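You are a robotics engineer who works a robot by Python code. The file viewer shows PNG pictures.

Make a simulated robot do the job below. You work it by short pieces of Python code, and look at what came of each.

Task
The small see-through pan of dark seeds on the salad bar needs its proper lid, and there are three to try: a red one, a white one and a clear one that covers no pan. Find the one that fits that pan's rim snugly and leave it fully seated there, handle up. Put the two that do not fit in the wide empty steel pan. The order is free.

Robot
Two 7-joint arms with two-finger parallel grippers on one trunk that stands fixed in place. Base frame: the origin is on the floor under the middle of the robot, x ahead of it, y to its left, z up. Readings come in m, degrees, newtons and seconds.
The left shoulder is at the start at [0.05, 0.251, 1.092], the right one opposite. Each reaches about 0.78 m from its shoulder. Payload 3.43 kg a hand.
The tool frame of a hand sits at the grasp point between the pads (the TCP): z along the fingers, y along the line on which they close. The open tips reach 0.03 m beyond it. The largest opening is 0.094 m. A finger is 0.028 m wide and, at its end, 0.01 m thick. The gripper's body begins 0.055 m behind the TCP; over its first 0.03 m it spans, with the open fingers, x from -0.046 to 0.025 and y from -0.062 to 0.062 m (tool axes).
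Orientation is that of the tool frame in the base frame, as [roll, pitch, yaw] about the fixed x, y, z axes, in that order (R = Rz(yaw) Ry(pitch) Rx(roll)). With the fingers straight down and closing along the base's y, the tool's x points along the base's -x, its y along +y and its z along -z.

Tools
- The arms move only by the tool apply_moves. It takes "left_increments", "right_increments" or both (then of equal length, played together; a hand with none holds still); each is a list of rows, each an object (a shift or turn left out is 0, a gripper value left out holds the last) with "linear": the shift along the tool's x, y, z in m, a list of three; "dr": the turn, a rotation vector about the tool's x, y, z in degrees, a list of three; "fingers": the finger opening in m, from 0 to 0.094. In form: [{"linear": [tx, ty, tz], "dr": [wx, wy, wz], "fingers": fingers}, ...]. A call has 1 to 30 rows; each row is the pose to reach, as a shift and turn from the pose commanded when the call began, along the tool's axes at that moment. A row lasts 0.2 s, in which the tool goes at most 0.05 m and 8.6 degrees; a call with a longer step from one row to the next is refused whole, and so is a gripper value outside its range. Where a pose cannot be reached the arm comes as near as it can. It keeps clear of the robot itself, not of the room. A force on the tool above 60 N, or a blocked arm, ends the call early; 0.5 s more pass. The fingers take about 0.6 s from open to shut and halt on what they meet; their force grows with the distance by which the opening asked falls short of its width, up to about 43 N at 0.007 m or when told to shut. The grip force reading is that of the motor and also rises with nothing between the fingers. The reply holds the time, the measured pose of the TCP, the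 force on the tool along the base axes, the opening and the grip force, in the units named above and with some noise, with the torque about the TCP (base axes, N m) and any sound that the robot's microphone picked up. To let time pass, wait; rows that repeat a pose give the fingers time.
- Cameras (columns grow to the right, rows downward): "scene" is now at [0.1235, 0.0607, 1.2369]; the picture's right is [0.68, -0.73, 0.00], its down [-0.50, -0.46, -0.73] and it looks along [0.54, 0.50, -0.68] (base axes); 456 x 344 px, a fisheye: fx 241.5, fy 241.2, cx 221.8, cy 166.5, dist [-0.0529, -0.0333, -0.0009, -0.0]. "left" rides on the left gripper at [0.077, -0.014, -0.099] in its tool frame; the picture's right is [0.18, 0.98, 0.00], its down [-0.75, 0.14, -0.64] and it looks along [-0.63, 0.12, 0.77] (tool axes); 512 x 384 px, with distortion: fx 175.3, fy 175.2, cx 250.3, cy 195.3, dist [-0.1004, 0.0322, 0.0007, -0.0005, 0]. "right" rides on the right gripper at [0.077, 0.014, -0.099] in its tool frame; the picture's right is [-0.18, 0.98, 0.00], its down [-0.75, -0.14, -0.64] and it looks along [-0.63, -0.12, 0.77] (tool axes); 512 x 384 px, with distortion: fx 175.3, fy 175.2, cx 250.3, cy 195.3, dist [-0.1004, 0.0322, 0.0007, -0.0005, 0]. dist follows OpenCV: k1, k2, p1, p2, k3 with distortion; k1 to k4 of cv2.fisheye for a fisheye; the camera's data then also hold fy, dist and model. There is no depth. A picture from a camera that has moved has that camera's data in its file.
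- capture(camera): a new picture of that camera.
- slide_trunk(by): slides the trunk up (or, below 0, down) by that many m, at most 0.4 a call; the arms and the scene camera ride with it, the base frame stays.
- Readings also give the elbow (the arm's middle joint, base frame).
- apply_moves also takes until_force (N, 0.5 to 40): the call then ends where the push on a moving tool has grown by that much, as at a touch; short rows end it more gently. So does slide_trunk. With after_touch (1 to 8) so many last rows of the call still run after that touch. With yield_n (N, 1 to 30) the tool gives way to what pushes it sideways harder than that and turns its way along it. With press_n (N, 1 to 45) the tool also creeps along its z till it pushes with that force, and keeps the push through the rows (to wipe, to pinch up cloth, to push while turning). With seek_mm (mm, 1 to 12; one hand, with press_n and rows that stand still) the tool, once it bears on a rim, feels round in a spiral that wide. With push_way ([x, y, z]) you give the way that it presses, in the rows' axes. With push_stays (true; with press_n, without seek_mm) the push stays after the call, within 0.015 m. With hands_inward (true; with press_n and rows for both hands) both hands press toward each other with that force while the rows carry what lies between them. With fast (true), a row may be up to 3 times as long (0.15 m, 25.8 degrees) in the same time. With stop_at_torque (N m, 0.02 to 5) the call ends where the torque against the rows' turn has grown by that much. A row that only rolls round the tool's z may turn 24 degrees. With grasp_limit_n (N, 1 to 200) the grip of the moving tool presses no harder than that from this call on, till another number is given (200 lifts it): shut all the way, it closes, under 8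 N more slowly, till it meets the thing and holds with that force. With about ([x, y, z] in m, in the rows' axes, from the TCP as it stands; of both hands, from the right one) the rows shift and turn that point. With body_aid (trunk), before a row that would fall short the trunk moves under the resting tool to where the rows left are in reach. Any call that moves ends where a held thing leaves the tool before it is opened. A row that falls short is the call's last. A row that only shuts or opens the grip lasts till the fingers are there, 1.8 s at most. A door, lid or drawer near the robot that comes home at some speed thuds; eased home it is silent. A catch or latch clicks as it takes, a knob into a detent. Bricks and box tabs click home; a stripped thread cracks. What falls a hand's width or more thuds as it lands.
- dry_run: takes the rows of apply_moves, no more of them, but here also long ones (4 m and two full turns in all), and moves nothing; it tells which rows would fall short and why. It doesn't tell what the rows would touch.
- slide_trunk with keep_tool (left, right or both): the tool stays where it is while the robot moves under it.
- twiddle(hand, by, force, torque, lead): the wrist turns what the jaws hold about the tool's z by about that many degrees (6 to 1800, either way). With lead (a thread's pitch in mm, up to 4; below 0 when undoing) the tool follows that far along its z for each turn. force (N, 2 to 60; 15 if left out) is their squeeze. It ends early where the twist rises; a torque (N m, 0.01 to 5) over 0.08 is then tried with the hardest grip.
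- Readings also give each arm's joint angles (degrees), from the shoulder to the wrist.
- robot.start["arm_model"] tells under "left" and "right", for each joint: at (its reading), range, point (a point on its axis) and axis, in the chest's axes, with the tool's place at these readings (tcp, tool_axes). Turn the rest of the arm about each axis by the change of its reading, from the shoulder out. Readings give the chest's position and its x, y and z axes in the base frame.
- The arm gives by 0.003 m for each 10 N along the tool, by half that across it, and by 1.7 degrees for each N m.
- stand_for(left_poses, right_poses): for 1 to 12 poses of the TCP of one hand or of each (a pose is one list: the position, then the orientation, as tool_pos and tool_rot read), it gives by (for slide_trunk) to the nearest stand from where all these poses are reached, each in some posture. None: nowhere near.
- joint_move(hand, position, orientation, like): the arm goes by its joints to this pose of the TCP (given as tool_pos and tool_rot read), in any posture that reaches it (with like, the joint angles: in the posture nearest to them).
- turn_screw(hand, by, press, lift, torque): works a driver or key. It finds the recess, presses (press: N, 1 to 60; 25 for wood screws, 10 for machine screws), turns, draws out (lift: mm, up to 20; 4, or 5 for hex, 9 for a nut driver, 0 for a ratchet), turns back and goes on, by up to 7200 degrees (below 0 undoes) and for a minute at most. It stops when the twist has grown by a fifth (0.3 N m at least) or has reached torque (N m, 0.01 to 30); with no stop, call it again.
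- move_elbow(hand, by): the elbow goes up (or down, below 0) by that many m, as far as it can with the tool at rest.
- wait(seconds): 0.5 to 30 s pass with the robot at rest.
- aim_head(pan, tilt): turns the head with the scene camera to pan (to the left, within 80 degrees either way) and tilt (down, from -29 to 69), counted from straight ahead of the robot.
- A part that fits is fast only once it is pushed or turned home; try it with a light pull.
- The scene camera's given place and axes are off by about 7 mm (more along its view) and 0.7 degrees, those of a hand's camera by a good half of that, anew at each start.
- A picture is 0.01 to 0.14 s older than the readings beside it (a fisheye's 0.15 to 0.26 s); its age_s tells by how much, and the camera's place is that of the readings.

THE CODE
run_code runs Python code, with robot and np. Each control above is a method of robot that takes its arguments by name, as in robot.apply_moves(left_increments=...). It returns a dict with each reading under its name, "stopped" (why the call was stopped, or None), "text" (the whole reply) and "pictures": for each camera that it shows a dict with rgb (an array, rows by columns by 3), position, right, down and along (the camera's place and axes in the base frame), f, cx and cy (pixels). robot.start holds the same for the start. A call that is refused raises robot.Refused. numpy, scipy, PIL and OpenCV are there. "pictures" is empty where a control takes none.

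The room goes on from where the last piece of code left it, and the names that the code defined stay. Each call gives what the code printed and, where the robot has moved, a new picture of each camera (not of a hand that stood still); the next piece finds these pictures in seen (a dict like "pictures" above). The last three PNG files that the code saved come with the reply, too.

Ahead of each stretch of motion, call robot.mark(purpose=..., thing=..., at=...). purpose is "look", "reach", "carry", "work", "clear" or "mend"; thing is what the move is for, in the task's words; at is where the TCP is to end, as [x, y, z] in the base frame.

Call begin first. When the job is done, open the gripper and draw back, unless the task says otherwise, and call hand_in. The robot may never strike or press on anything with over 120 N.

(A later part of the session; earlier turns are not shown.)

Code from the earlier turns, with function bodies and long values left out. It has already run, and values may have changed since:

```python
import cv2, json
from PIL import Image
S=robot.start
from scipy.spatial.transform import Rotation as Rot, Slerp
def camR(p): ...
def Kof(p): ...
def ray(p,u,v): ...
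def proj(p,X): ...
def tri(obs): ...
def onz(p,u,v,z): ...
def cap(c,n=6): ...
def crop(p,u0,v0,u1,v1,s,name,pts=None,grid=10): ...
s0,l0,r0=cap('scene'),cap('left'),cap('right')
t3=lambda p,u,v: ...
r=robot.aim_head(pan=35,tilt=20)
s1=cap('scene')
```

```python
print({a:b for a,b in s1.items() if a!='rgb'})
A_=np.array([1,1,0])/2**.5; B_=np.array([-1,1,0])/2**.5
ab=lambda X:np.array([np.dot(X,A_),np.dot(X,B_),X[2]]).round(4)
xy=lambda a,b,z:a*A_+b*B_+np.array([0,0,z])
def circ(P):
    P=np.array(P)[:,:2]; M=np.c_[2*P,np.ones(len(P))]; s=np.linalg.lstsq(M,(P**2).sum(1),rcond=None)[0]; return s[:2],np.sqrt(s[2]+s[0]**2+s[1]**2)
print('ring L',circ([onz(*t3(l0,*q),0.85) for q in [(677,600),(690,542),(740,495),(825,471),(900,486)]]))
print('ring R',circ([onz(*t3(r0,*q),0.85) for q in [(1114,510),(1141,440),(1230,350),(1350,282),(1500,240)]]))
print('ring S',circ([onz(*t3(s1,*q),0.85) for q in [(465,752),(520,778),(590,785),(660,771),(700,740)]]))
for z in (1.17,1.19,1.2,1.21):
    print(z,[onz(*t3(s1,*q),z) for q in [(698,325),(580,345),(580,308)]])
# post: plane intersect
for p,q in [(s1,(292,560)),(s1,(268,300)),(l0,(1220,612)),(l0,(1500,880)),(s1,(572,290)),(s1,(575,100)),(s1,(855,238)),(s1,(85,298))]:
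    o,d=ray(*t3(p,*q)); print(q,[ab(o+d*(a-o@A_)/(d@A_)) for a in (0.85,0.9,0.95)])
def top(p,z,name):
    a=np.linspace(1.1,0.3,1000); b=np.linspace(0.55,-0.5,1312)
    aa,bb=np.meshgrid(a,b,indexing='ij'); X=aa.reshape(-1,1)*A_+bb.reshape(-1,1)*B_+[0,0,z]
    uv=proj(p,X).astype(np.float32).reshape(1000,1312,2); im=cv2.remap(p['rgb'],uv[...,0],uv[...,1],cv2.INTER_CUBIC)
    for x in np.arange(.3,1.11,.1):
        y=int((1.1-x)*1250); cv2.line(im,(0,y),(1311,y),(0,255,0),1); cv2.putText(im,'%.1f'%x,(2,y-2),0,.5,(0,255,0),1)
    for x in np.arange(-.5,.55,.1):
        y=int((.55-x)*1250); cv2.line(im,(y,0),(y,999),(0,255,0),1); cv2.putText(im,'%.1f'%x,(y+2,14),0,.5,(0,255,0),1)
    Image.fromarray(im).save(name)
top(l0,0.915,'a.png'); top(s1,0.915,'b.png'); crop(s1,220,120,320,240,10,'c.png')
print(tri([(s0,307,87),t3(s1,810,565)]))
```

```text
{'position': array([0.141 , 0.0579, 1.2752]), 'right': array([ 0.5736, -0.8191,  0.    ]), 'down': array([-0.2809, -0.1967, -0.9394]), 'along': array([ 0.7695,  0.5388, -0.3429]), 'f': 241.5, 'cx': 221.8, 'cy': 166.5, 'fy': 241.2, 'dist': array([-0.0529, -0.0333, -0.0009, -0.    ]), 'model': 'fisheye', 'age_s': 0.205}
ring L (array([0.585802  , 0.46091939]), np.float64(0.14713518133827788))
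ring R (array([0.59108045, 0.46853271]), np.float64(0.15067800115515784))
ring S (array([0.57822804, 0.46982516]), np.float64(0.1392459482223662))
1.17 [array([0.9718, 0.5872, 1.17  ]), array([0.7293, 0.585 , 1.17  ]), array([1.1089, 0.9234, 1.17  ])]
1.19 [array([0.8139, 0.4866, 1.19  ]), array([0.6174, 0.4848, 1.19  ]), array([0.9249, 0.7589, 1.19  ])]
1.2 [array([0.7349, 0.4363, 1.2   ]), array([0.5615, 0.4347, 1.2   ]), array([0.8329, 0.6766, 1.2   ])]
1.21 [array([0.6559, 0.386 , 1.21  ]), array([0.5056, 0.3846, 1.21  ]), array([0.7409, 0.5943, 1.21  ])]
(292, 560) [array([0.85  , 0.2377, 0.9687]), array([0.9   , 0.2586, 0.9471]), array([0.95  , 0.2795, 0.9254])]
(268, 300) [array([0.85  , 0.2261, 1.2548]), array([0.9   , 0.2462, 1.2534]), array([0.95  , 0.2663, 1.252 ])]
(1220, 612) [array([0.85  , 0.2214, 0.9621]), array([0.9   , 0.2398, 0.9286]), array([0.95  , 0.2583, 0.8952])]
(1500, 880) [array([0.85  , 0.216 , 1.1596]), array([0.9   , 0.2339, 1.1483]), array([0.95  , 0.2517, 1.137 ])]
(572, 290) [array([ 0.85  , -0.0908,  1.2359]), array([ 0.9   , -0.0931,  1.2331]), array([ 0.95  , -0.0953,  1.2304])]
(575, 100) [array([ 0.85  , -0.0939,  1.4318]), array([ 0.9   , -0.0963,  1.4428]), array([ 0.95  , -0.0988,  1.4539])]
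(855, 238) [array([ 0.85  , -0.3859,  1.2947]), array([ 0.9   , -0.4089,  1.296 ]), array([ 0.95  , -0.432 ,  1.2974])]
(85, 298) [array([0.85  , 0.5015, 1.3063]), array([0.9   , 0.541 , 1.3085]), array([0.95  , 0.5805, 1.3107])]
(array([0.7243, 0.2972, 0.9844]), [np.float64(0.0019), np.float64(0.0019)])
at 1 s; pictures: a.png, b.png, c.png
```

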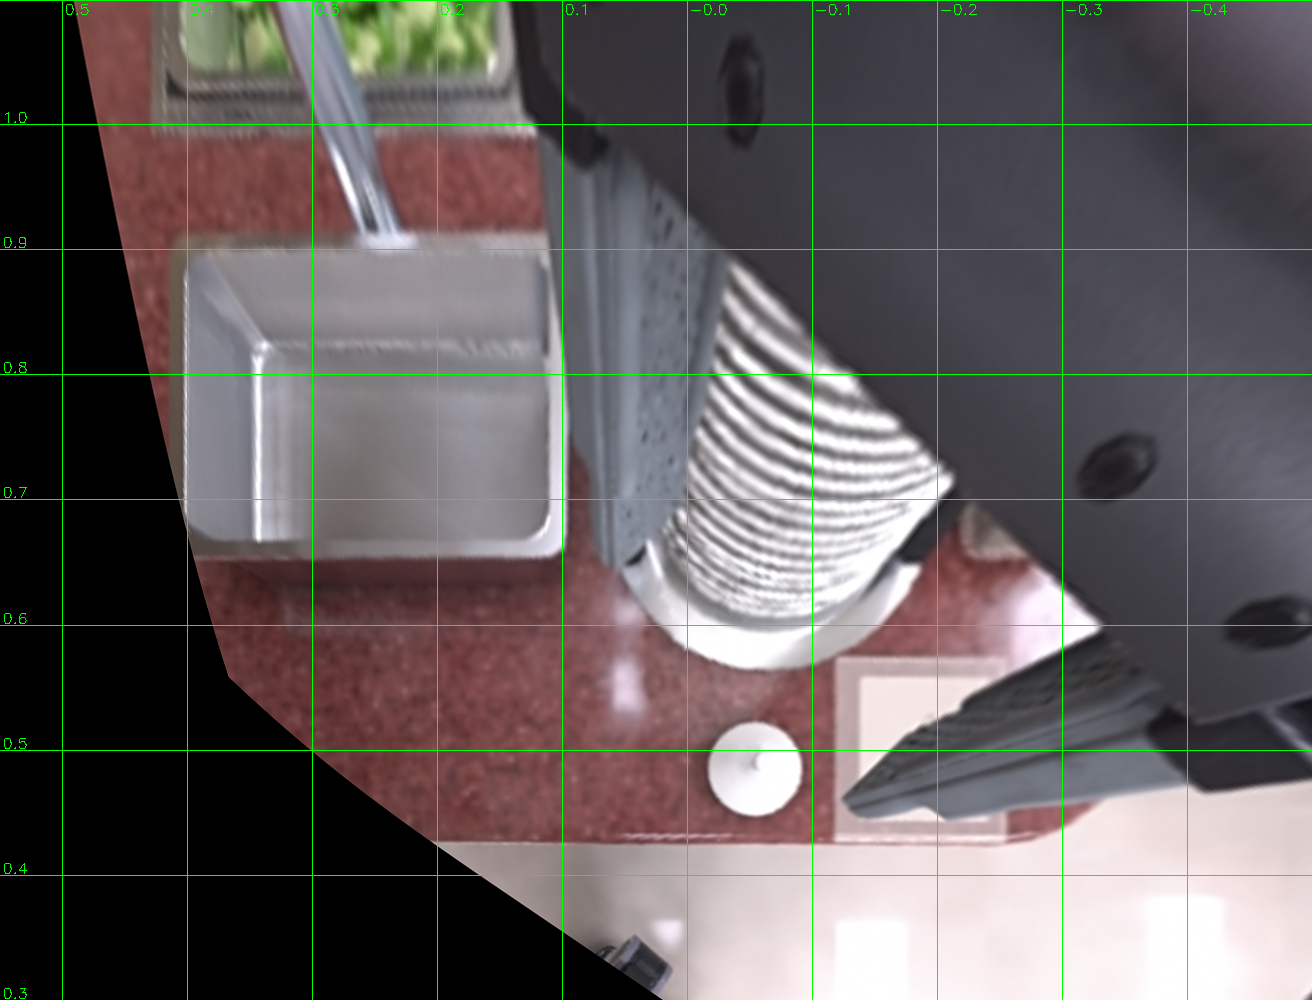

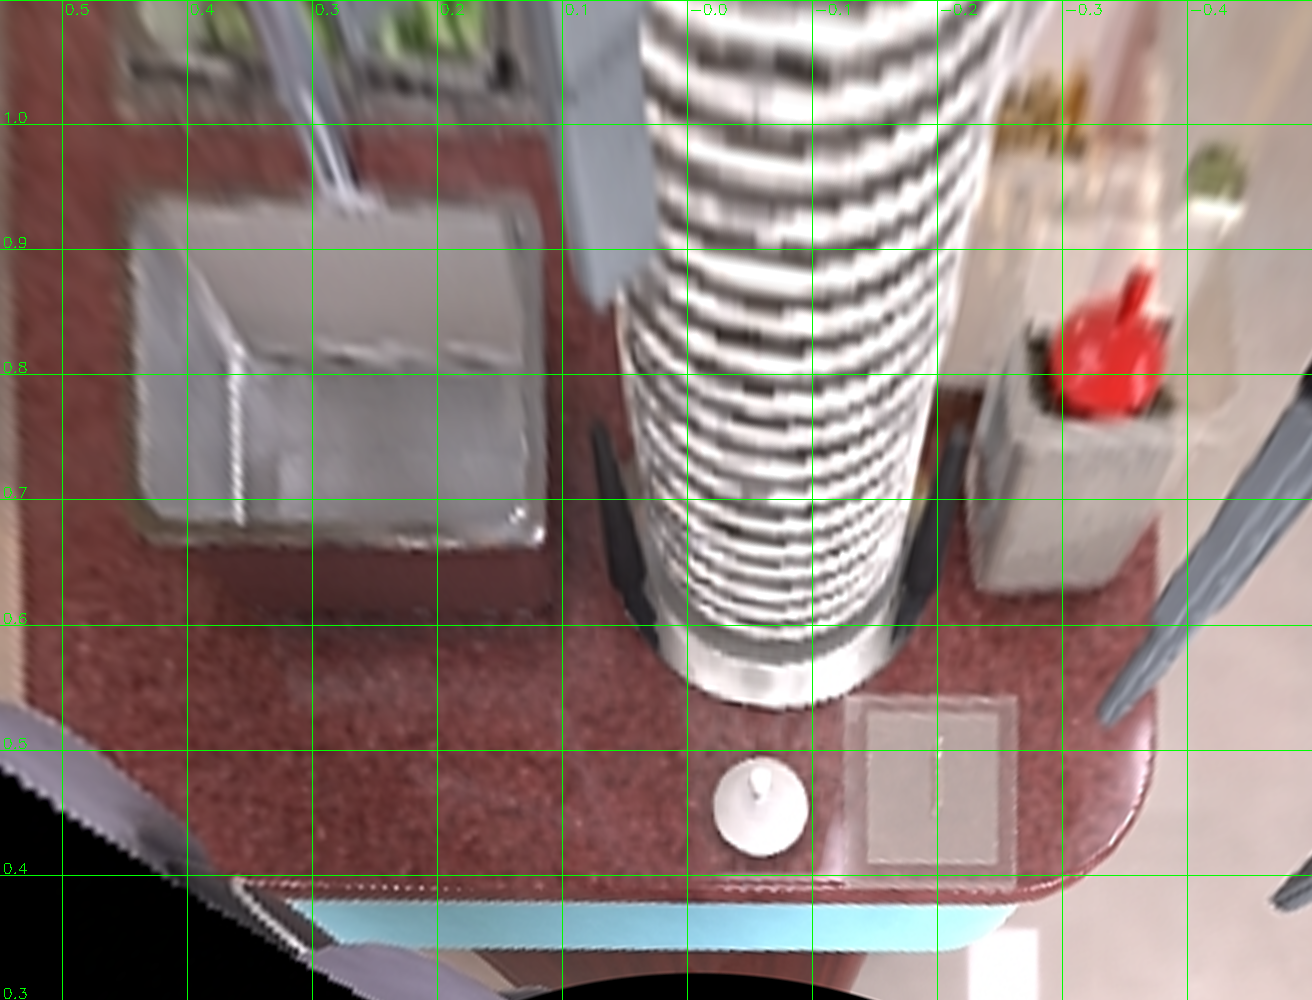

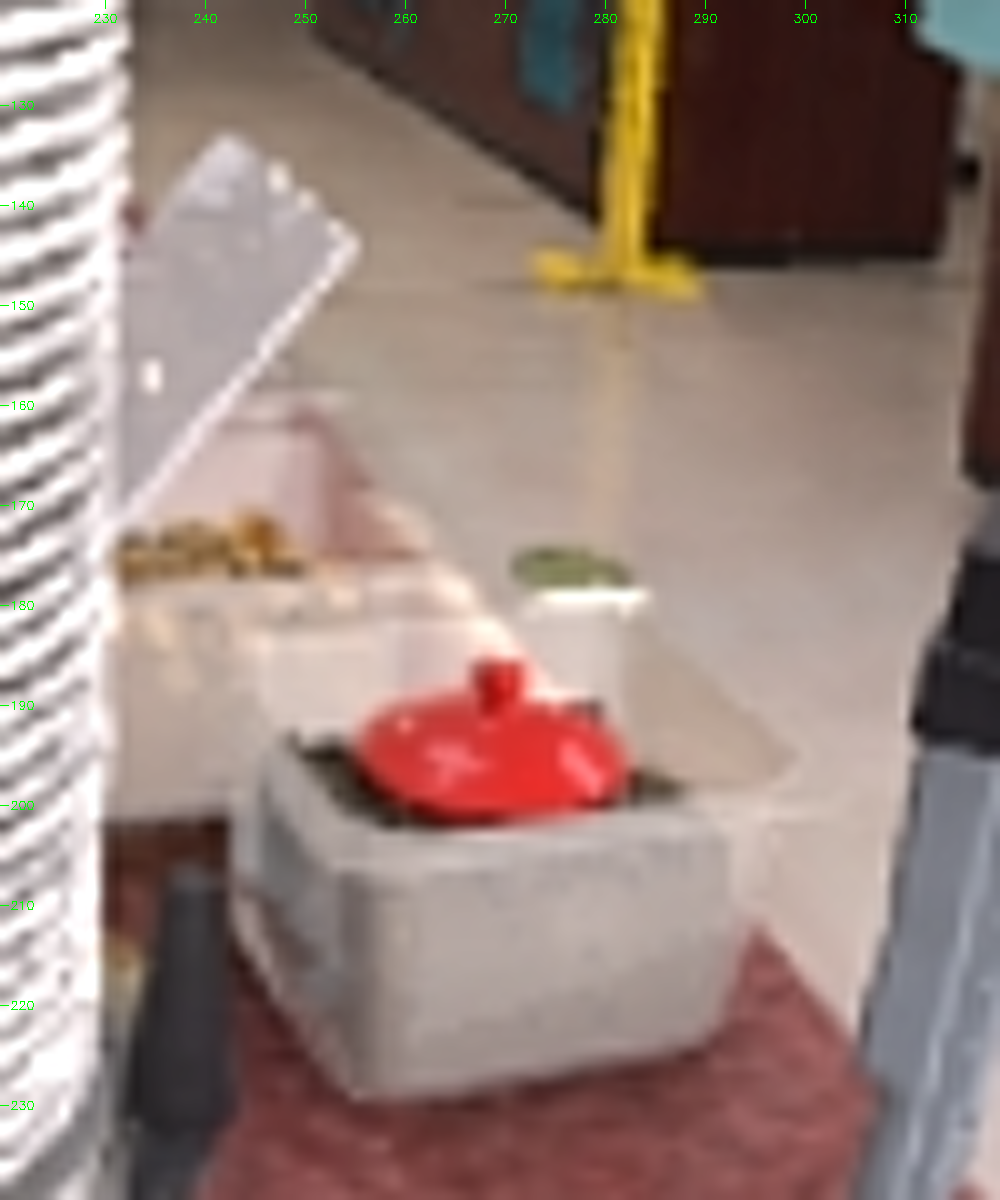

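```python
from scipy.optimize import least_squares, minimize
sil=[t3(s1,698,325),t3(s1,695,450),t3(s1,692,560),t3(s1,690,670),t3(s1,452,620),t3(s1,456,680),t3(s0,826,20),t3(s0,814,170),t3(s0,797,330),t3(s0,553,230),t3(s0,560,330),
     t3(l0,706,670),t3(l0,935,690),t3(r0,1195,595),t3(r0,1340,735),t3(r0,1500,868),t3(r0,1500,322)]
def sd(c,o):
    O,d=ray(*o); n=np.array([-d[1],d[0]]); n/=np.linalg.norm(n); t=(c-O[:2])@d[:2]/(d[:2]@d[:2])
    return abs((c-O[:2])@n), O[2]+t*d[2]
f=least_squares(lambda x:[sd(x[:2],o)[0]-x[2] for o in sil],[.585,.465,.12]); print(f.x)
for o in sil: print(np.round(o[1:]),np.round(sd(f.x[:2],o),3))
AM=S['arm_model']
def fk(h,q,chest=(-0.0004,0.0007,1.0934)):
    m=AM[h]; R=np.eye(3); t=np.zeros(3); pts=[];axs=[]
    for i in range(7):
        p=np.array(m['point'][i]); a=np.array(m['axis'][i]); a=a/np.linalg.norm(a)
        pts.append(R@p+t+chest); axs.append(R@a)
        Ri=Rot.from_rotvec(a*np.radians(q[i]-m['at'][i])).as_matrix()
        t=R@(p-Ri@p)+t; R=R@Ri
    return R@np.array(m['tcp'])+t+chest, R@np.array(m['tool_axes']).T, np.array(pts), np.array(axs)
for e in (2,6,10,15,20,25,30,40,50):
    q=list(AM['left']['at']); q[3]=e; _,_,P,_=fk('left',q); print(e,np.linalg.norm(P[5]-P[1]))
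crop(r0,360,170,512,320,8,'a.png')
crop(s1,20,0,180,210,6,'b.png')
```

```text
[0.57150227 0.45578134 0.10855689]
[232. 108.] [0.104 1.214]
[231. 150.] [0.103 1.109]
[230. 186.] [0.102 1.009]
[230. 223.] [0.101 0.893]
[150. 206.] [0.118 0.964]
[152. 226.] [0.124 0.901]
[275.   6.] [0.109 1.21 ]
[271.  56.] [0.107 1.073]
[265. 110.] [0.105 0.916]
[184.  76.] [0.115 1.014]
[186. 110.] [0.116 0.914]
[235. 223.] [0.106 0.97 ]
[311. 230.] [0.079 1.009]
[398. 198.] [0.121 0.912]
[446. 245.] [0.119 1.047]
[500. 289.] [0.118 1.12 ]
[500. 107.] [0.1   0.886]
2 0.5861454412667205
6 0.5868282566380935
10 0.5867963026309617
15 0.5857513580298243
20 0.5835917016984976
25 0.5803214480046389
30 0.5759468272134697
40 0.5639199104408124
50 0.5476025663430013
at 1 s; pictures: a.png, b.png
```

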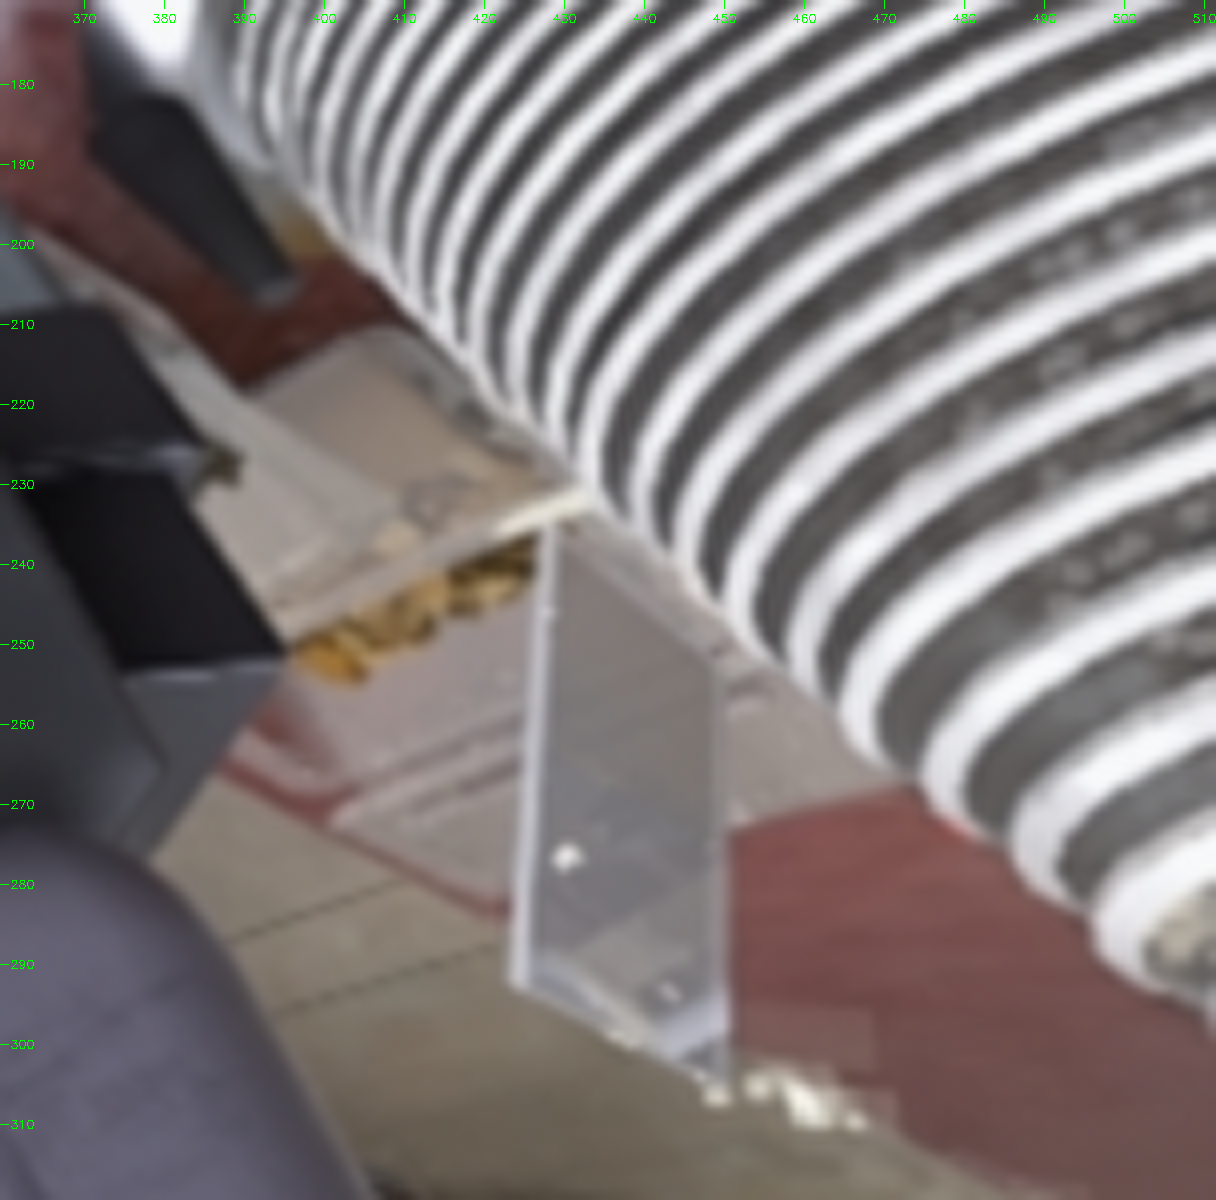

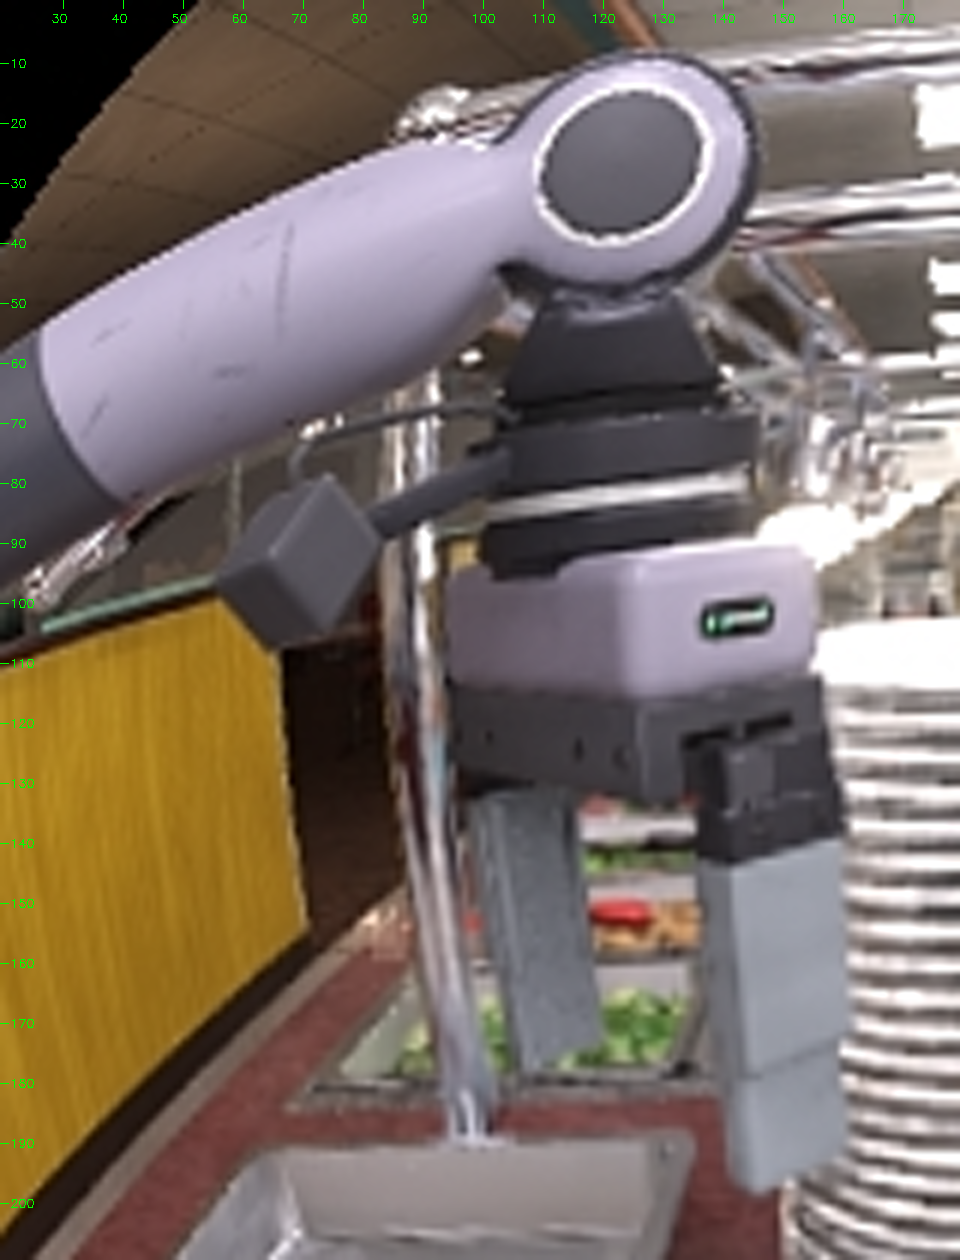

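```python
def Rof(rpy): return Rot.from_euler('xyz',rpy,degrees=True).as_matrix()
def pose(r,h='left'): return np.array(r[h+'_tool_pos']),Rof(r[h+'_tool_rot'])
def tips(r,h):
    p,R=pose(r,h); w=r[h+'_grip_width']/2
    return np.array([p+R@[x,s*y,0.03] for s in(-1,1) for y in (w,w+.01) for x in (-.014,.014)])
T=np.vstack([tips(S,'left'),tips(S,'right')])
def cat(names,out,ax=1):
    ims=[np.array(Image.open(n)) for n in names]; m=max(i.shape[1-ax] for i in ims)
    ims=[np.pad(i,[(0,m-i.shape[0]),(0,0),(0,0)] if ax==1 else [(0,0),(0,m-i.shape[1]),(0,0)]) for i in ims]
    Image.fromarray(np.concatenate(ims,ax)).save(out)
crop(s1,95,160,175,210,9,'/tmp/1.bmp',T);crop(s1,300,225,400,275,9,'/tmp/2.bmp',T);cat(['/tmp/1.bmp','/tmp/2.bmp'],'/tmp/3.bmp')
crop(s0,133,35,213,85,9,'/tmp/1.bmp',T);crop(s0,335,120,435,190,9,'/tmp/2.bmp',T);cat(['/tmp/1.bmp','/tmp/2.bmp'],'/tmp/4.bmp');cat(['/tmp/3.bmp','/tmp/4.bmp'],'a.png',0)
crop(l0,135,105,345,215,7,'b.png',T)
crop(s1,165,235,315,315,10,'c.png')
print(proj(l0,T).round(1)); print(proj(r0,T[8:]).round(1))
```

```text
[[ 196.2  175.2]
 [ 196.1  145.7]
 [ 184.8  173.5]
 [ 183.3  143.7]
 [ 297.9  190.6]
 [ 309.4  165.1]
 [ 307.8  192.2]
 [ 320.2  167.1]
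 [ -72.4  169.8]
 [-126.5  142.5]
 [ -92.1  167.7]
 [-155.2  138.5]
 [  45.5  183.5]
 [  30.2  164.5]
 [  54.2  184.7]
 [  40.5  166. ]]
[[203.5 188.9]
 [192.  163.2]
 [193.6 190.5]
 [181.2 165.3]
 [305.7 173. ]
 [305.9 143.3]
 [317.1 171.2]
 [318.6 141.3]]
at 1 s; pictures: a.png, b.png, c.png
```

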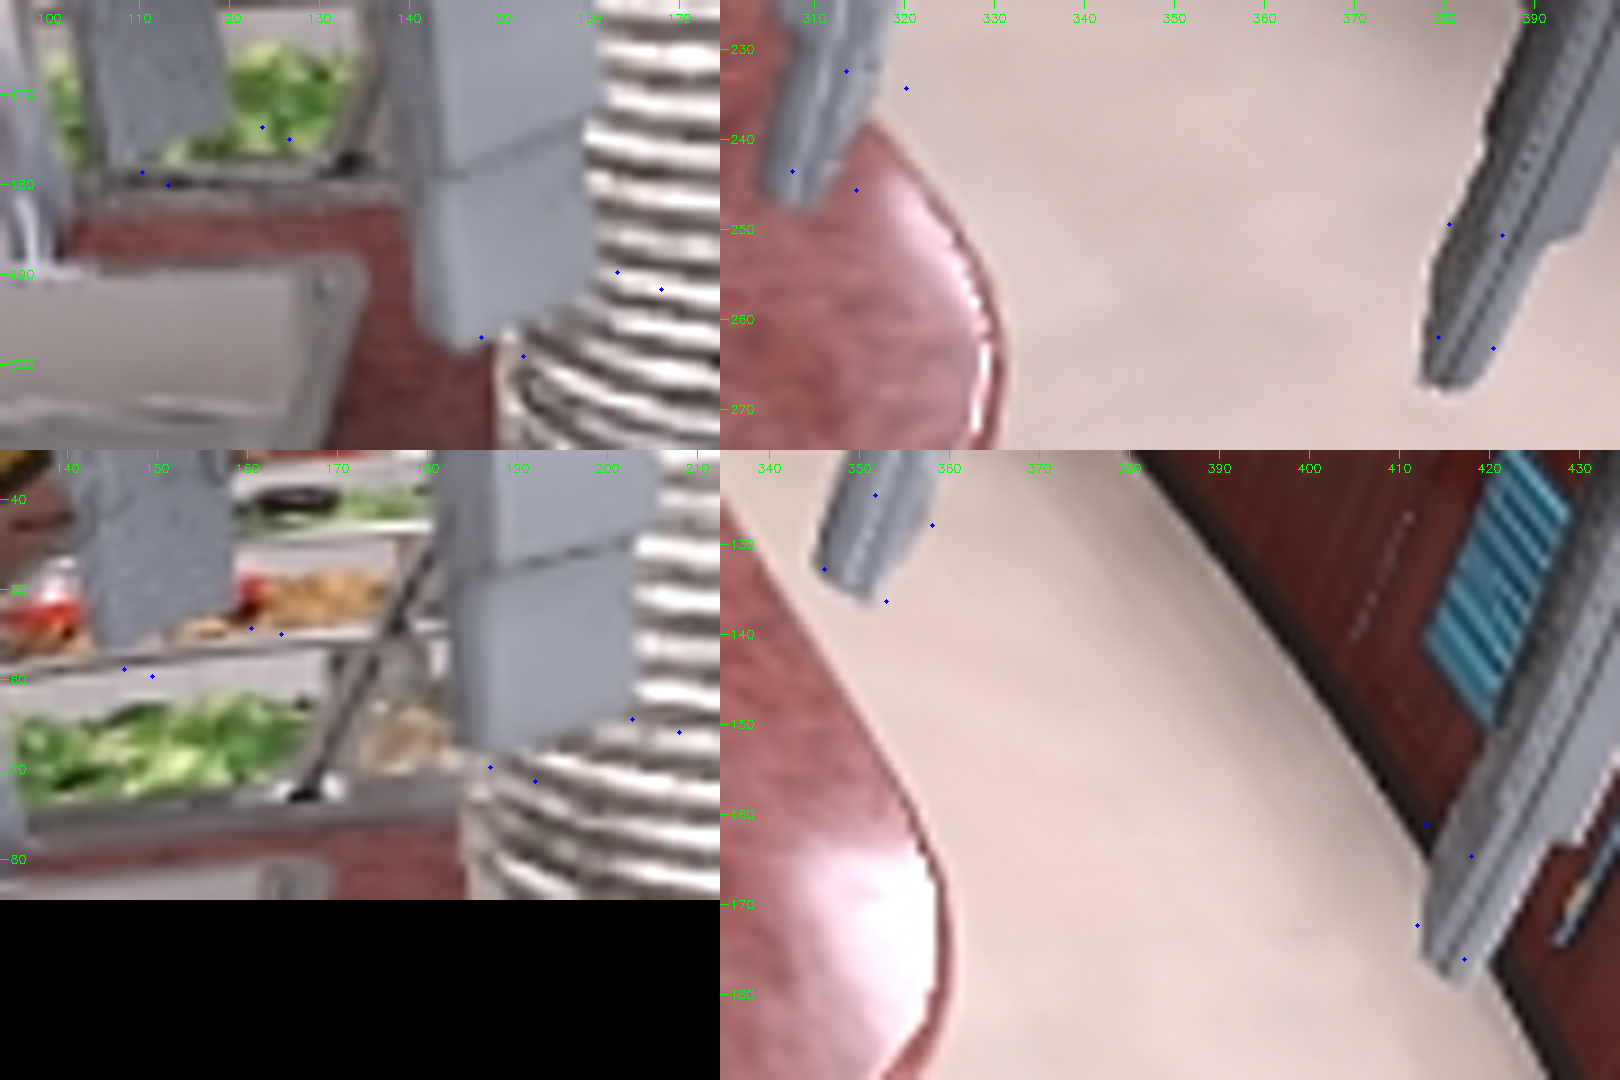

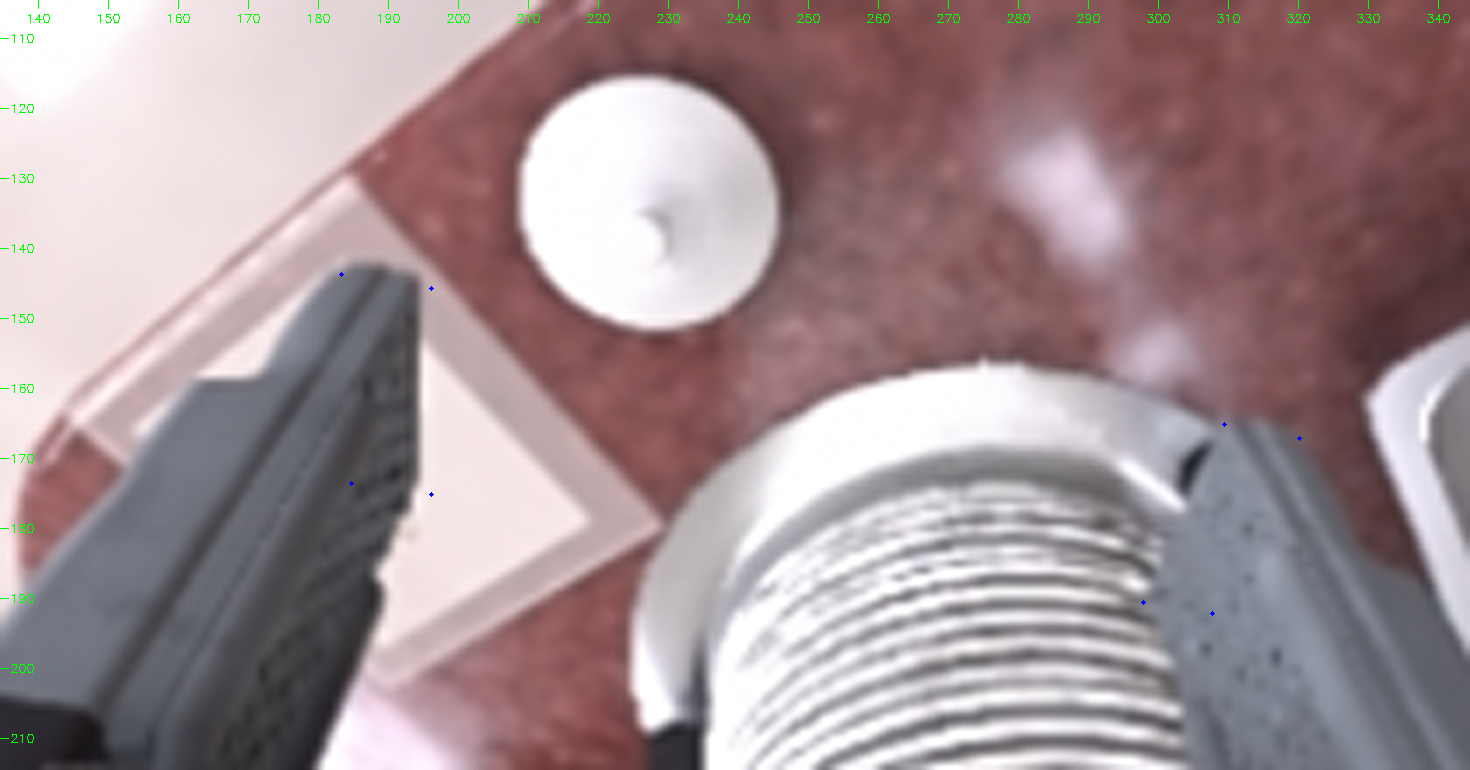

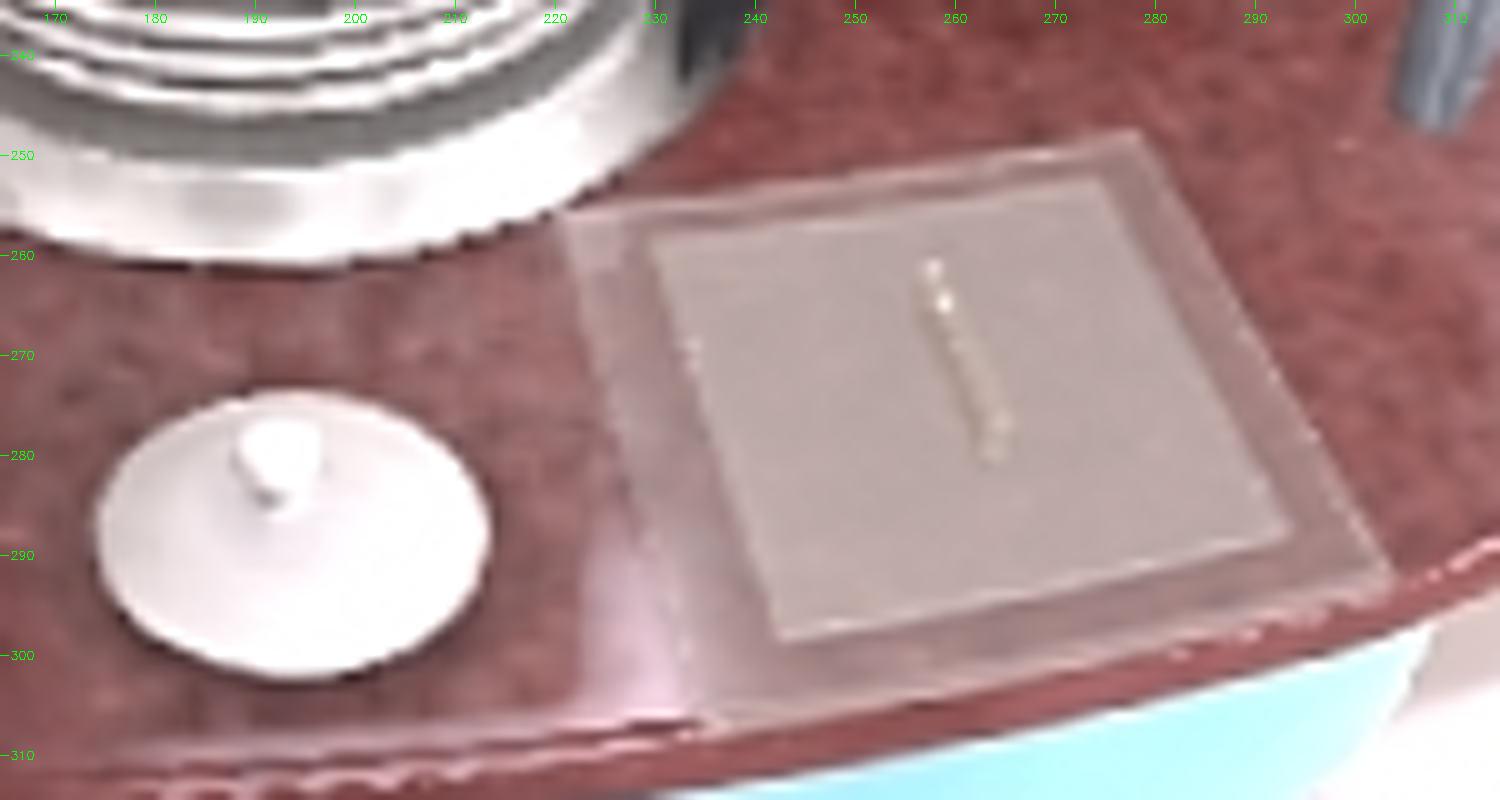

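```python
for p,n in((s0,'scene'),(s1,'scene'),(l0,'left'),(r0,'right')): p['name']=n
CI={'scene':0,'left':1,'right':2}; CX=np.zeros(18)
def cor(p,x=None):
    x=CX if x is None else x; e=x[CI[p['name']]*6:][:6]; R=camR(p); q=dict(p)
    q['position']=p['position']+R@e[:3]*1e-3; R=R@Rot.from_rotvec(np.radians(e[3:])).as_matrix()
    q['right'],q['down'],q['along']=R.T; return q
m=lambda i,j:(T[i]+T[j])/2
known=[(s1,143.3,197.5,m(1,3)),(s1,160.5,191.5,T[2]),(s1,107.3,177.7,m(5,7)),(s1,120,173.3,T[4]),(s1,307.7,247,m(13,15)),(s1,380.3,267.5,m(9,11)),
(s0,185.8,67.5,m(1,3)),(s0,203,63,T[2]),(s0,144.8,56.3,m(5,7)),(s0,158.7,52,T[4]),(s0,348,135,m(13,15)),(s0,414.8,177.8,m(9,11)),
(l0,194.3,143.6,T[1]),(l0,194.3,173.5,T[0]),(l0,308.5,164,T[5]),(l0,297.5,189,T[4]),(l0,51,182.5,T[12]),(l0,37.5,165,T[13]),
(r0,304,146.3,T[13]),(r0,304,174,T[12]),(r0,190,166,T[9]),(r0,201,190,T[8])]
F={'cNL':[(s0,263.5,202),(s1,234.3,307.5),(r0,332,96.5),(l0,184.5,129.3)],
'cFL':[(s0,253.2,147.7),(s1,220,255.8),(r0,379.7,145.5),(l0,229.3,179.5)],
'cNR':[(s0,332.8,198),(s1,304,292.7),(r0,277.7,156.7),(l0,143.8,164)],
'cFR':[(s0,311.7,148.2),(s1,278.5,247.6),(l0,188,203.5)],
'iNL':[(s0,271.8,194),(s1,242.2,298.8),(r0,331.5,112.5)],
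'iFL':[(s0,262.2,150.8),(s1,229.3,258),(r0,368.5,148.5),(l0,219,178.7)],
'iNR':[(s0,323.7,191),(s1,293.8,287.8),(r0,290.3,155.7),(l0,153.3,166.5)],
'wk':[(s1,192.3,279.5),(r0,399.5,85),(l0,225.5,139)],
'stNR':[t3(s0,470,360),t3(l0,990,478),t3(s1,374,694)],
'stFR':[t3(s0,510,241),t3(l0,1075,662),(s1,135.5,188.3)],
'ot1':[(s0,295.7,44),(s1,255.6,143.7),(r0,423,292.7)],
'peg':[(s0,275,101),(s1,238.5,207),(r0,394,206)],
}
def BA():
    ks=list(F); X0=np.concatenate([tri(F[k])[0] for k in ks])
    def res(x):
        cache={}
        def c(p):
            if id(p) not in cache: cache[id(p)]=cor(p,x)
            return cache[id(p)]
        r=[x[:18]/np.array([5,5,8,.5,.5,.5]+[2.5,2.5,4,.3,.3,.3]*2)]
        for p,u,v,X in known: r.append((proj(c(p),X)[0]-[u,v])/1.0)
        for i,k in enumerate(ks):
            for p,u,v in F[k]: r.append((proj(c(p),x[18+3*i:21+3*i])[0]-[u,v])/.6)
        return np.concatenate(r)
    f=least_squares(res,np.r_[np.zeros(18),X0],loss='soft_l1',x_scale='jac'); CX[:]=f.x[:18]
    print(CX.reshape(3,6).round(2),'rms',np.sqrt(np.mean(f.fun**2)).round(2),'max',np.abs(f.fun).max().round(1))
    out={k:f.x[18+3*i:21+3*i] for i,k in enumerate(ks)}
    for k in ks: print(k,out[k].round(4),ab(out[k]))
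    return out
W=BA()
S0,S1,L0,R0=map(cor,(s0,s1,l0,r0))
sil2=[(cor(p),u,v) for i,(p,u,v) in enumerate(sil) if i not in(12,16)]
f=least_squares(lambda x:[sd(x[:2],o)[0]-x[2] for o in sil2],[.585,.465,.12]); print('stack',f.x,f.fun.round(3))
for z in (0.84,0.85): print('pan bottom',ab(onz(S0,290,127.5,z)),ab(onz(S0,325,127.5,z)),ab(onz(S0,278.5,108,z)))
for z in (0.94,0.95,0.96,.97):
  P=[onz(S0,*q,z) for q in [(289,103),(340.5,105),(319.5,80.5),(274,79.5)]]
  print(z,[ab(p) for p in P],np.mean(P,0),'red',onz(S0,307,87,z),onz(S1,269.3,187.5,z))
```

```text
[[ 4.45 -2.53  6.65 -0.53  0.45 -0.8 ]
 [ 2.09  2.03 -1.95  0.09 -0.54  0.33]
 [ 0.7  -1.73 -1.28 -0.08  0.26 -0.07]] rms 0.72 max 2.3
cNL [0.408  0.1994 0.8586] [ 0.4295 -0.1475  0.8586]
cFL [0.5269 0.3184 0.8625] [ 0.5977 -0.1475  0.8625]
cNR [0.5162 0.0861 0.8635] [ 0.4259 -0.3041  0.8635]
cFR [0.6282 0.2031 0.8722] [ 0.5878 -0.3006  0.8722]
iNL [0.4393 0.2005 0.8565] [ 0.4524 -0.1689  0.8565]
iFL [0.527  0.2906 0.8679] [ 0.5781 -0.1672  0.8679]
iNR [0.517  0.1131 0.8668] [ 0.4456 -0.2856  0.8668]
wk [0.3998 0.2995 0.8937] [ 0.4945 -0.071   0.8937]
stNR [0.398  0.5391 0.9078] [0.6626 0.0998 0.9078]
stFR [0.5759 0.7233 0.9123] [0.9186 0.1042 0.9123]
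ot1 [0.8274 0.394  1.0731] [ 0.8636 -0.3065  1.0731]
peg [0.6524 0.3464 0.9375] [ 0.7062 -0.2164  0.9375]
stack [0.58048848 0.46174978 0.11221517] [-0.001 -0.001 -0.     0.001 -0.002  0.003 -0.002 -0.002 -0.    -0.001
 -0.001  0.001  0.003  0.001 -0.   ]
pan bottom [ 0.7229 -0.281   0.84  ] [ 0.7319 -0.4074  0.84  ] [ 0.8423 -0.2715  0.84  ]
pan bottom [ 0.708  -0.2751  0.85  ] [ 0.7167 -0.3984  0.85  ] [ 0.8244 -0.2659  0.85  ]
0.94 [array([ 0.6945, -0.2524,  0.94  ]), array([ 0.7104, -0.427 ,  0.94  ]), array([ 0.892, -0.428,  0.94 ]), array([ 0.8589, -0.2467,  0.94  ])] [0.797275 0.3185   0.94    ] red [0.8258 0.3305 0.94  ] [0.8187 0.3283 0.94  ]
0.95 [array([ 0.6755, -0.2456,  0.95  ]), array([ 0.6909, -0.4142,  0.95  ]), array([ 0.8663, -0.4151,  0.95  ]), array([ 0.8344, -0.24  ,  0.95  ])] [0.774625 0.30975  0.95    ] red [0.8022 0.3213 0.95  ] [0.7988 0.3202 0.95  ]
0.96 [array([ 0.6565, -0.2386,  0.96  ]), array([ 0.6714, -0.4013,  0.96  ]), array([ 0.8407, -0.4023,  0.96  ]), array([ 0.8098, -0.2333,  0.96  ])] [0.752   0.30105 0.96   ] red [0.7786 0.3122 0.96  ] [0.7788 0.3122 0.96  ]
0.97 [array([ 0.6376, -0.2317,  0.97  ]), array([ 0.652 , -0.3885,  0.97  ]), array([ 0.815 , -0.3893,  0.97  ]), array([ 0.7853, -0.2266,  0.97  ])] [0.729375 0.29235  0.97    ] red [0.755  0.3031 0.97  ] [0.7589 0.3041 0.97  ]
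at 1 s; pictures: none, as the robot has not moved
```

```python
def ori(h,t,roll=0):
    h,t=np.radians([h,t]); z=np.array([np.sin(t)*np.cos(h),np.sin(t)*np.sin(h),-np.cos(t)]); x=np.array([np.cos(t)*np.cos(h),np.cos(t)*np.sin(h),np.sin(t)])
    return np.stack([x,np.cross(z,x),z],1)@Rot.from_euler('z',roll,degrees=True).as_matrix()
last=r
def mkrows(wps,h='left',step=.035,dang=8.,fingers=None,smooth=.15,ease=True,start=None):
    p0,Rr=pose(last,h) if start is None else start
    Ps=[p0]+[np.array(w[0],float) for w in wps]; Rs=Rot.from_matrix([Rr]+[w[1] for w in wps])
    c=np.r_[0,np.cumsum([max(np.linalg.norm(Ps[i+1]-Ps[i])/step,np.degrees((Rs[i].inv()*Rs[i+1]).magnitude())/dang,1e-6) for i in range(len(wps))])]
    n=int(np.ceil(c[-1]+(1 if ease and c[-1]>2 else 0))); w=np.ones(n)
    if ease and n>3: w[0]=w[-1]=.5
    s=np.minimum(np.cumsum(w)/w.sum()*c[-1],c[-1]); sl=Slerp(c,Rs)
    P=np.stack([np.interp(s,c,np.array(Ps)[:,k]) for k in range(3)],1)
    if smooth and n>3:
        Q=np.vstack([p0,P]); Q[1:-1]=Q[1:-1]*(1-2*smooth)+smooth*(Q[:-2]+Q[2:]); P=Q[1:]
    rows=[];poses=[]
    for i in range(n):
        R=sl(s[i]).as_matrix(); row={'linear':(Rr.T@(P[i]-p0)).tolist(),'dr':np.degrees(Rot.from_matrix(Rr.T@R).as_rotvec()).tolist()}
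        if fingers is not None: row['fingers']=fingers
        rows.append(row); poses.append((P[i],R))
    return rows,poses
def rep(r,h='left'):
    print('stop',r['stopped'],{k.replace(h+'_',''):r[k] for k in r if k.startswith(h) or k in('t','chest position')})
    ex=[l for l in r['text'].split('\n') if not l.startswith(('left_','right_','t:','trunk travel','chest','head'))]
    if ex: print(ex)
def go(wps,h='left',kw={},**k):
    global last
    rows,_=mkrows(wps,h,**k); last=robot.apply_moves(**{h+'_increments':rows},**kw); rep(last,h); return last
def dry(wps,h='left',**k):
    rows,_=mkrows(wps,h,**k); print(len(rows),robot.dry_run(**{h+'_increments':rows})['text'])
def drylong(wps,h='left'):
    p0,Rr=pose(last,h)
    rows=[{'linear':(Rr.T@(np.array(p)-p0)).tolist(),'dr':np.degrees(Rot.from_matrix(Rr.T@R).as_rotvec()).tolist()} for p,R in wps]
    print(robot.dry_run(**{h+'_increments':rows})['text'])
def capn(c,n=5):
    p=cap(c,n); p['name']=c; return p
w1=[([0.35,0.315,1.08],ori(100,0)),([0.385,0.295,0.985],ori(22,25))]
dry(w1)
drylong(w1+[([.39,.297,.905],ori(22,25)),([.37,.33,1.0],ori(30,25)),([.3,.55,1.02],ori(60,25)),([.3,.76,.92],ori(70,25)),([.33,.5,1.05],ori(50,30)),([.42,.27,1.05],ori(20,35)),([.6,.22,1.05],ori(20,50)),([.77,.308,1.03],ori(20,50)),([.77,.308,.97],ori(20,50))])
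```

```text
22 every row is in reach
left hand would fall short: row 10, 11 (row 10: joint 1, 2 at its end (1 is at the shoulder); short by 0.175 m and 0.0 degrees; another posture of the arm reaches the last pose; with body_aid the robot looks for a place from which the rows are in reach)
at 1 s; pictures: scene
```

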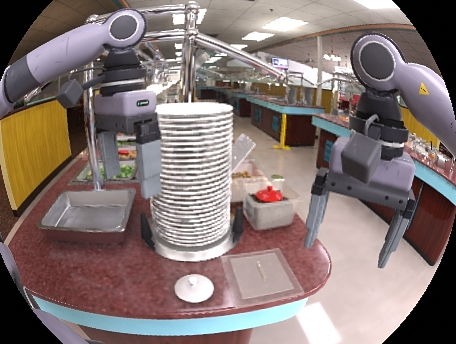

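```python
RG=np.array(AM['left']['range']); ST=np.array([.5805,.4617]); SR=.114
def ik(p,R,q0,h='left',w=1e-5,chest=(-0.0004,0.0007,1.0934)):
    def res(q):
        P,Rq,_,_=fk(h,q,chest); return np.r_[P-p,.3*Rot.from_matrix(Rq.T@R).as_rotvec(),w*(q-q0)]
    f=least_squares(res,np.clip(q0,RG[:,0]+3,RG[:,1]-3),bounds=(RG[:,0]+2,RG[:,1]-2)); return f.x.round(1),np.linalg.norm(f.fun[:6]).round(4)
HP=np.array([[x,y,z] for x in(-.046,.025) for y in(-.062,0,.062) for z in(-.055,-.1)]+[[x,y,.03] for x in(-.014,.014) for y in (-.057,.057)]+[[.105,y,z] for y in(-.04,.01) for z in(-.09,-.125)])
def sweep(qa,qb,h='left',n=11):
    for s in np.linspace(0,1,n):
        P,R,J,_=fk(h,np.array(qa)*(1-s)+s*np.array(qb)); H=P+HP@R.T
        print(round(s,1),P.round(3),'wr',J[5].round(3),'el',J[3].round(2),'stack %.3f'%(np.linalg.norm(H[:,:2]-ST,axis=1).min()-SR),'zmin %.3f ymin %.3f'%(H[:,2].min(),H[:,1].min()))
q0=np.array(last['left_joint angles'])
pre=np.array([0.375,0.29,0.99]);Rw=ori(22,25)
for g in ([10,75,0,120,110,-60,-100],[0,60,0,120,-70,60,60],[20,50,-20,120,-60,60,60],[0,80,10,120,-70,70,60]):
    q,e=ik(pre,Rw,np.array(g,float)); print(q,e); sweep(q0,q,n=9)
for g in ([90,10,-60,25,150,-40,-150],[90,10,-60,25,-30,40,20]):
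    print(ik(np.array([.77,.308,.97]),ori(15,50),np.array(g,float)))
```

```text
[  67.2   60.6  -47.4  135.2   71.1 -113.   -96.8] 0.0
0.0 [0.322 0.342 1.163] wr [0.322 0.342 1.353] el [0.08 0.48 1.29] stack 0.106 zmin 1.132 ymin 0.280
0.1 [0.309 0.392 1.136] wr [0.305 0.389 1.326] el [0.05 0.51 1.25] stack 0.102 zmin 1.105 ymin 0.320
0.2 [0.3   0.423 1.102] wr [0.295 0.42  1.291] el [0.04 0.53 1.21] stack 0.099 zmin 1.070 ymin 0.346
0.4 [0.299 0.435 1.064] wr [0.292 0.432 1.254] el [0.04 0.54 1.16] stack 0.094 zmin 1.031 ymin 0.357
0.5 [0.307 0.429 1.029] wr [0.297 0.424 1.219] el [0.06 0.55 1.12] stack 0.092 zmin 0.996 ymin 0.357
0.6 [0.322 0.409 1.002] wr [0.305 0.399 1.191] el [0.08 0.55 1.09] stack 0.090 zmin 0.966 ymin 0.352
0.8 [0.341 0.376 0.986] wr [0.311 0.36  1.173] el [0.12 0.54 1.06] stack 0.084 zmin 0.948 ymin 0.305
0.9 [0.36  0.335 0.982] wr [0.311 0.312 1.164] el [0.16 0.53 1.05] stack 0.069 zmin 0.944 ymin 0.247
1.0 [0.375 0.29  0.99 ] wr [0.301 0.26  1.162] el [0.2  0.5  1.04] stack 0.088 zmin 0.956 ymin 0.201
[  67.2   60.6  -47.3  135.2 -108.9  113.    83.2] 0.0
0.0 [0.322 0.342 1.163] wr [0.322 0.342 1.353] el [0.08 0.48 1.29] stack 0.106 zmin 1.132 ymin 0.280
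0.1 [0.418 0.413 1.175] wr [0.305 0.389 1.326] el [0.05 0.51 1.25] stack 0.030 zmin 1.142 ymin 0.336
0.2 [0.473 0.445 1.232] wr [0.295 0.42  1.292] el [0.04 0.53 1.21] stack -0.022 zmin 1.159 ymin 0.370
0.4 [0.478 0.405 1.282] wr [0.292 0.432 1.254] el [0.04 0.54 1.16] stack -0.049 zmin 1.153 ymin 0.343
0.5 [0.439 0.313 1.278] wr [0.297 0.424 1.219] el [0.06 0.55 1.12] stack 0.036 zmin 1.137 ymin 0.249
0.6 [0.38  0.225 1.202] wr [0.305 0.399 1.191] el [0.08 0.55 1.09] stack 0.069 zmin 1.109 ymin 0.179
0.8 [0.339 0.194 1.086] wr [0.311 0.36  1.174] el [0.12 0.54 1.06] stack 0.093 zmin 1.020 ymin 0.141
0.9 [0.343 0.228 0.997] wr [0.311 0.312 1.165] el [0.16 0.53 1.05] stack 0.089 zmin 0.944 ymin 0.163
1.0 [0.375 0.29  0.99 ] wr [0.3   0.26  1.162] el [0.2  0.5  1.04] stack 0.088 zmin 0.957 ymin 0.201
[  67.2   60.6  -47.3  135.2 -108.9  113.    83.2] 0.0
0.0 [0.322 0.342 1.163] wr [0.322 0.342 1.353] el [0.08 0.48 1.29] stack 0.106 zmin 1.132 ymin 0.280
0.1 [0.418 0.413 1.175] wr [0.305 0.389 1.326] el [0.05 0.51 1.25] stack 0.030 zmin 1.142 ymin 0.336
0.2 [0.473 0.445 1.232] wr [0.295 0.42  1.292] el [0.04 0.53 1.21] stack -0.022 zmin 1.159 ymin 0.370
0.4 [0.478 0.405 1.282] wr [0.292 0.432 1.254] el [0.04 0.54 1.16] stack -0.049 zmin 1.153 ymin 0.343
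0.5 [0.439 0.313 1.278] wr [0.297 0.424 1.219] el [0.06 0.55 1.12] stack 0.036 zmin 1.137 ymin 0.249
0.6 [0.38  0.225 1.202] wr [0.305 0.399 1.191] el [0.08 0.55 1.09] stack 0.069 zmin 1.109 ymin 0.179
0.8 [0.339 0.194 1.086] wr [0.311 0.36  1.174] el [0.12 0.54 1.06] stack 0.093 zmin 1.020 ymin 0.141
0.9 [0.343 0.228 0.997] wr [0.311 0.312 1.165] el [0.16 0.53 1.05] stack 0.089 zmin 0.944 ymin 0.163
1.0 [0.375 0.29  0.99 ] wr [0.3   0.26  1.162] el [0.2  0.5  1.04] stack 0.088 zmin 0.957 ymin 0.201
[-22.8 129.1  30.3 135.2 -89.6  64.7  90.8] 0.0
0.0 [0.322 0.342 1.163] wr [0.322 0.342 1.353] el [0.08 0.48 1.29] stack 0.106 zmin 1.132 ymin 0.280
0.1 [0.418 0.371 1.165] wr [0.329 0.329 1.327] el [0.08 0.48 1.28] stack 0.032 zmin 1.122 ymin 0.288
0.2 [0.49  0.363 1.208] wr [0.332 0.317 1.302] el [0.09 0.48 1.28] stack -0.040 zmin 1.155 ymin 0.270
0.4 [0.521 0.302 1.248] wr [0.333 0.305 1.277] el [0.1  0.48 1.28] stack -0.006 zmin 1.152 ymin 0.226
0.5 [0.503 0.213 1.244] wr [0.332 0.295 1.252] el [0.11 0.48 1.28] stack 0.069 zmin 1.147 ymin 0.156
0.6 [0.451 0.148 1.182] wr [0.327 0.285 1.228] el [0.12 0.48 1.28] stack 0.095 zmin 1.119 ymin 0.109
0.8 [0.396 0.144 1.089] wr [0.321 0.275 1.205] el [0.13 0.48 1.27] stack 0.113 zmin 1.024 ymin 0.093
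0.9 [0.367 0.204 1.012] wr [0.312 0.267 1.183] el [0.13 0.48 1.27] stack 0.105 zmin 0.959 ymin 0.141
1.0 [0.375 0.29  0.99 ] wr [0.301 0.26  1.162] el [0.14 0.48 1.27] stack 0.088 zmin 0.957 ymin 0.201
(array([  95.7,   12.8, -118.2,   25.2,   87.5,  -40.6, -140.4]), np.float64(0.0))
(array([  95.7,   12.8, -118.1,   25.2,  -92.6,   40.6,   39.5]), np.float64(0.0))
at 1 s; pictures: none, as the robot has not moved
```

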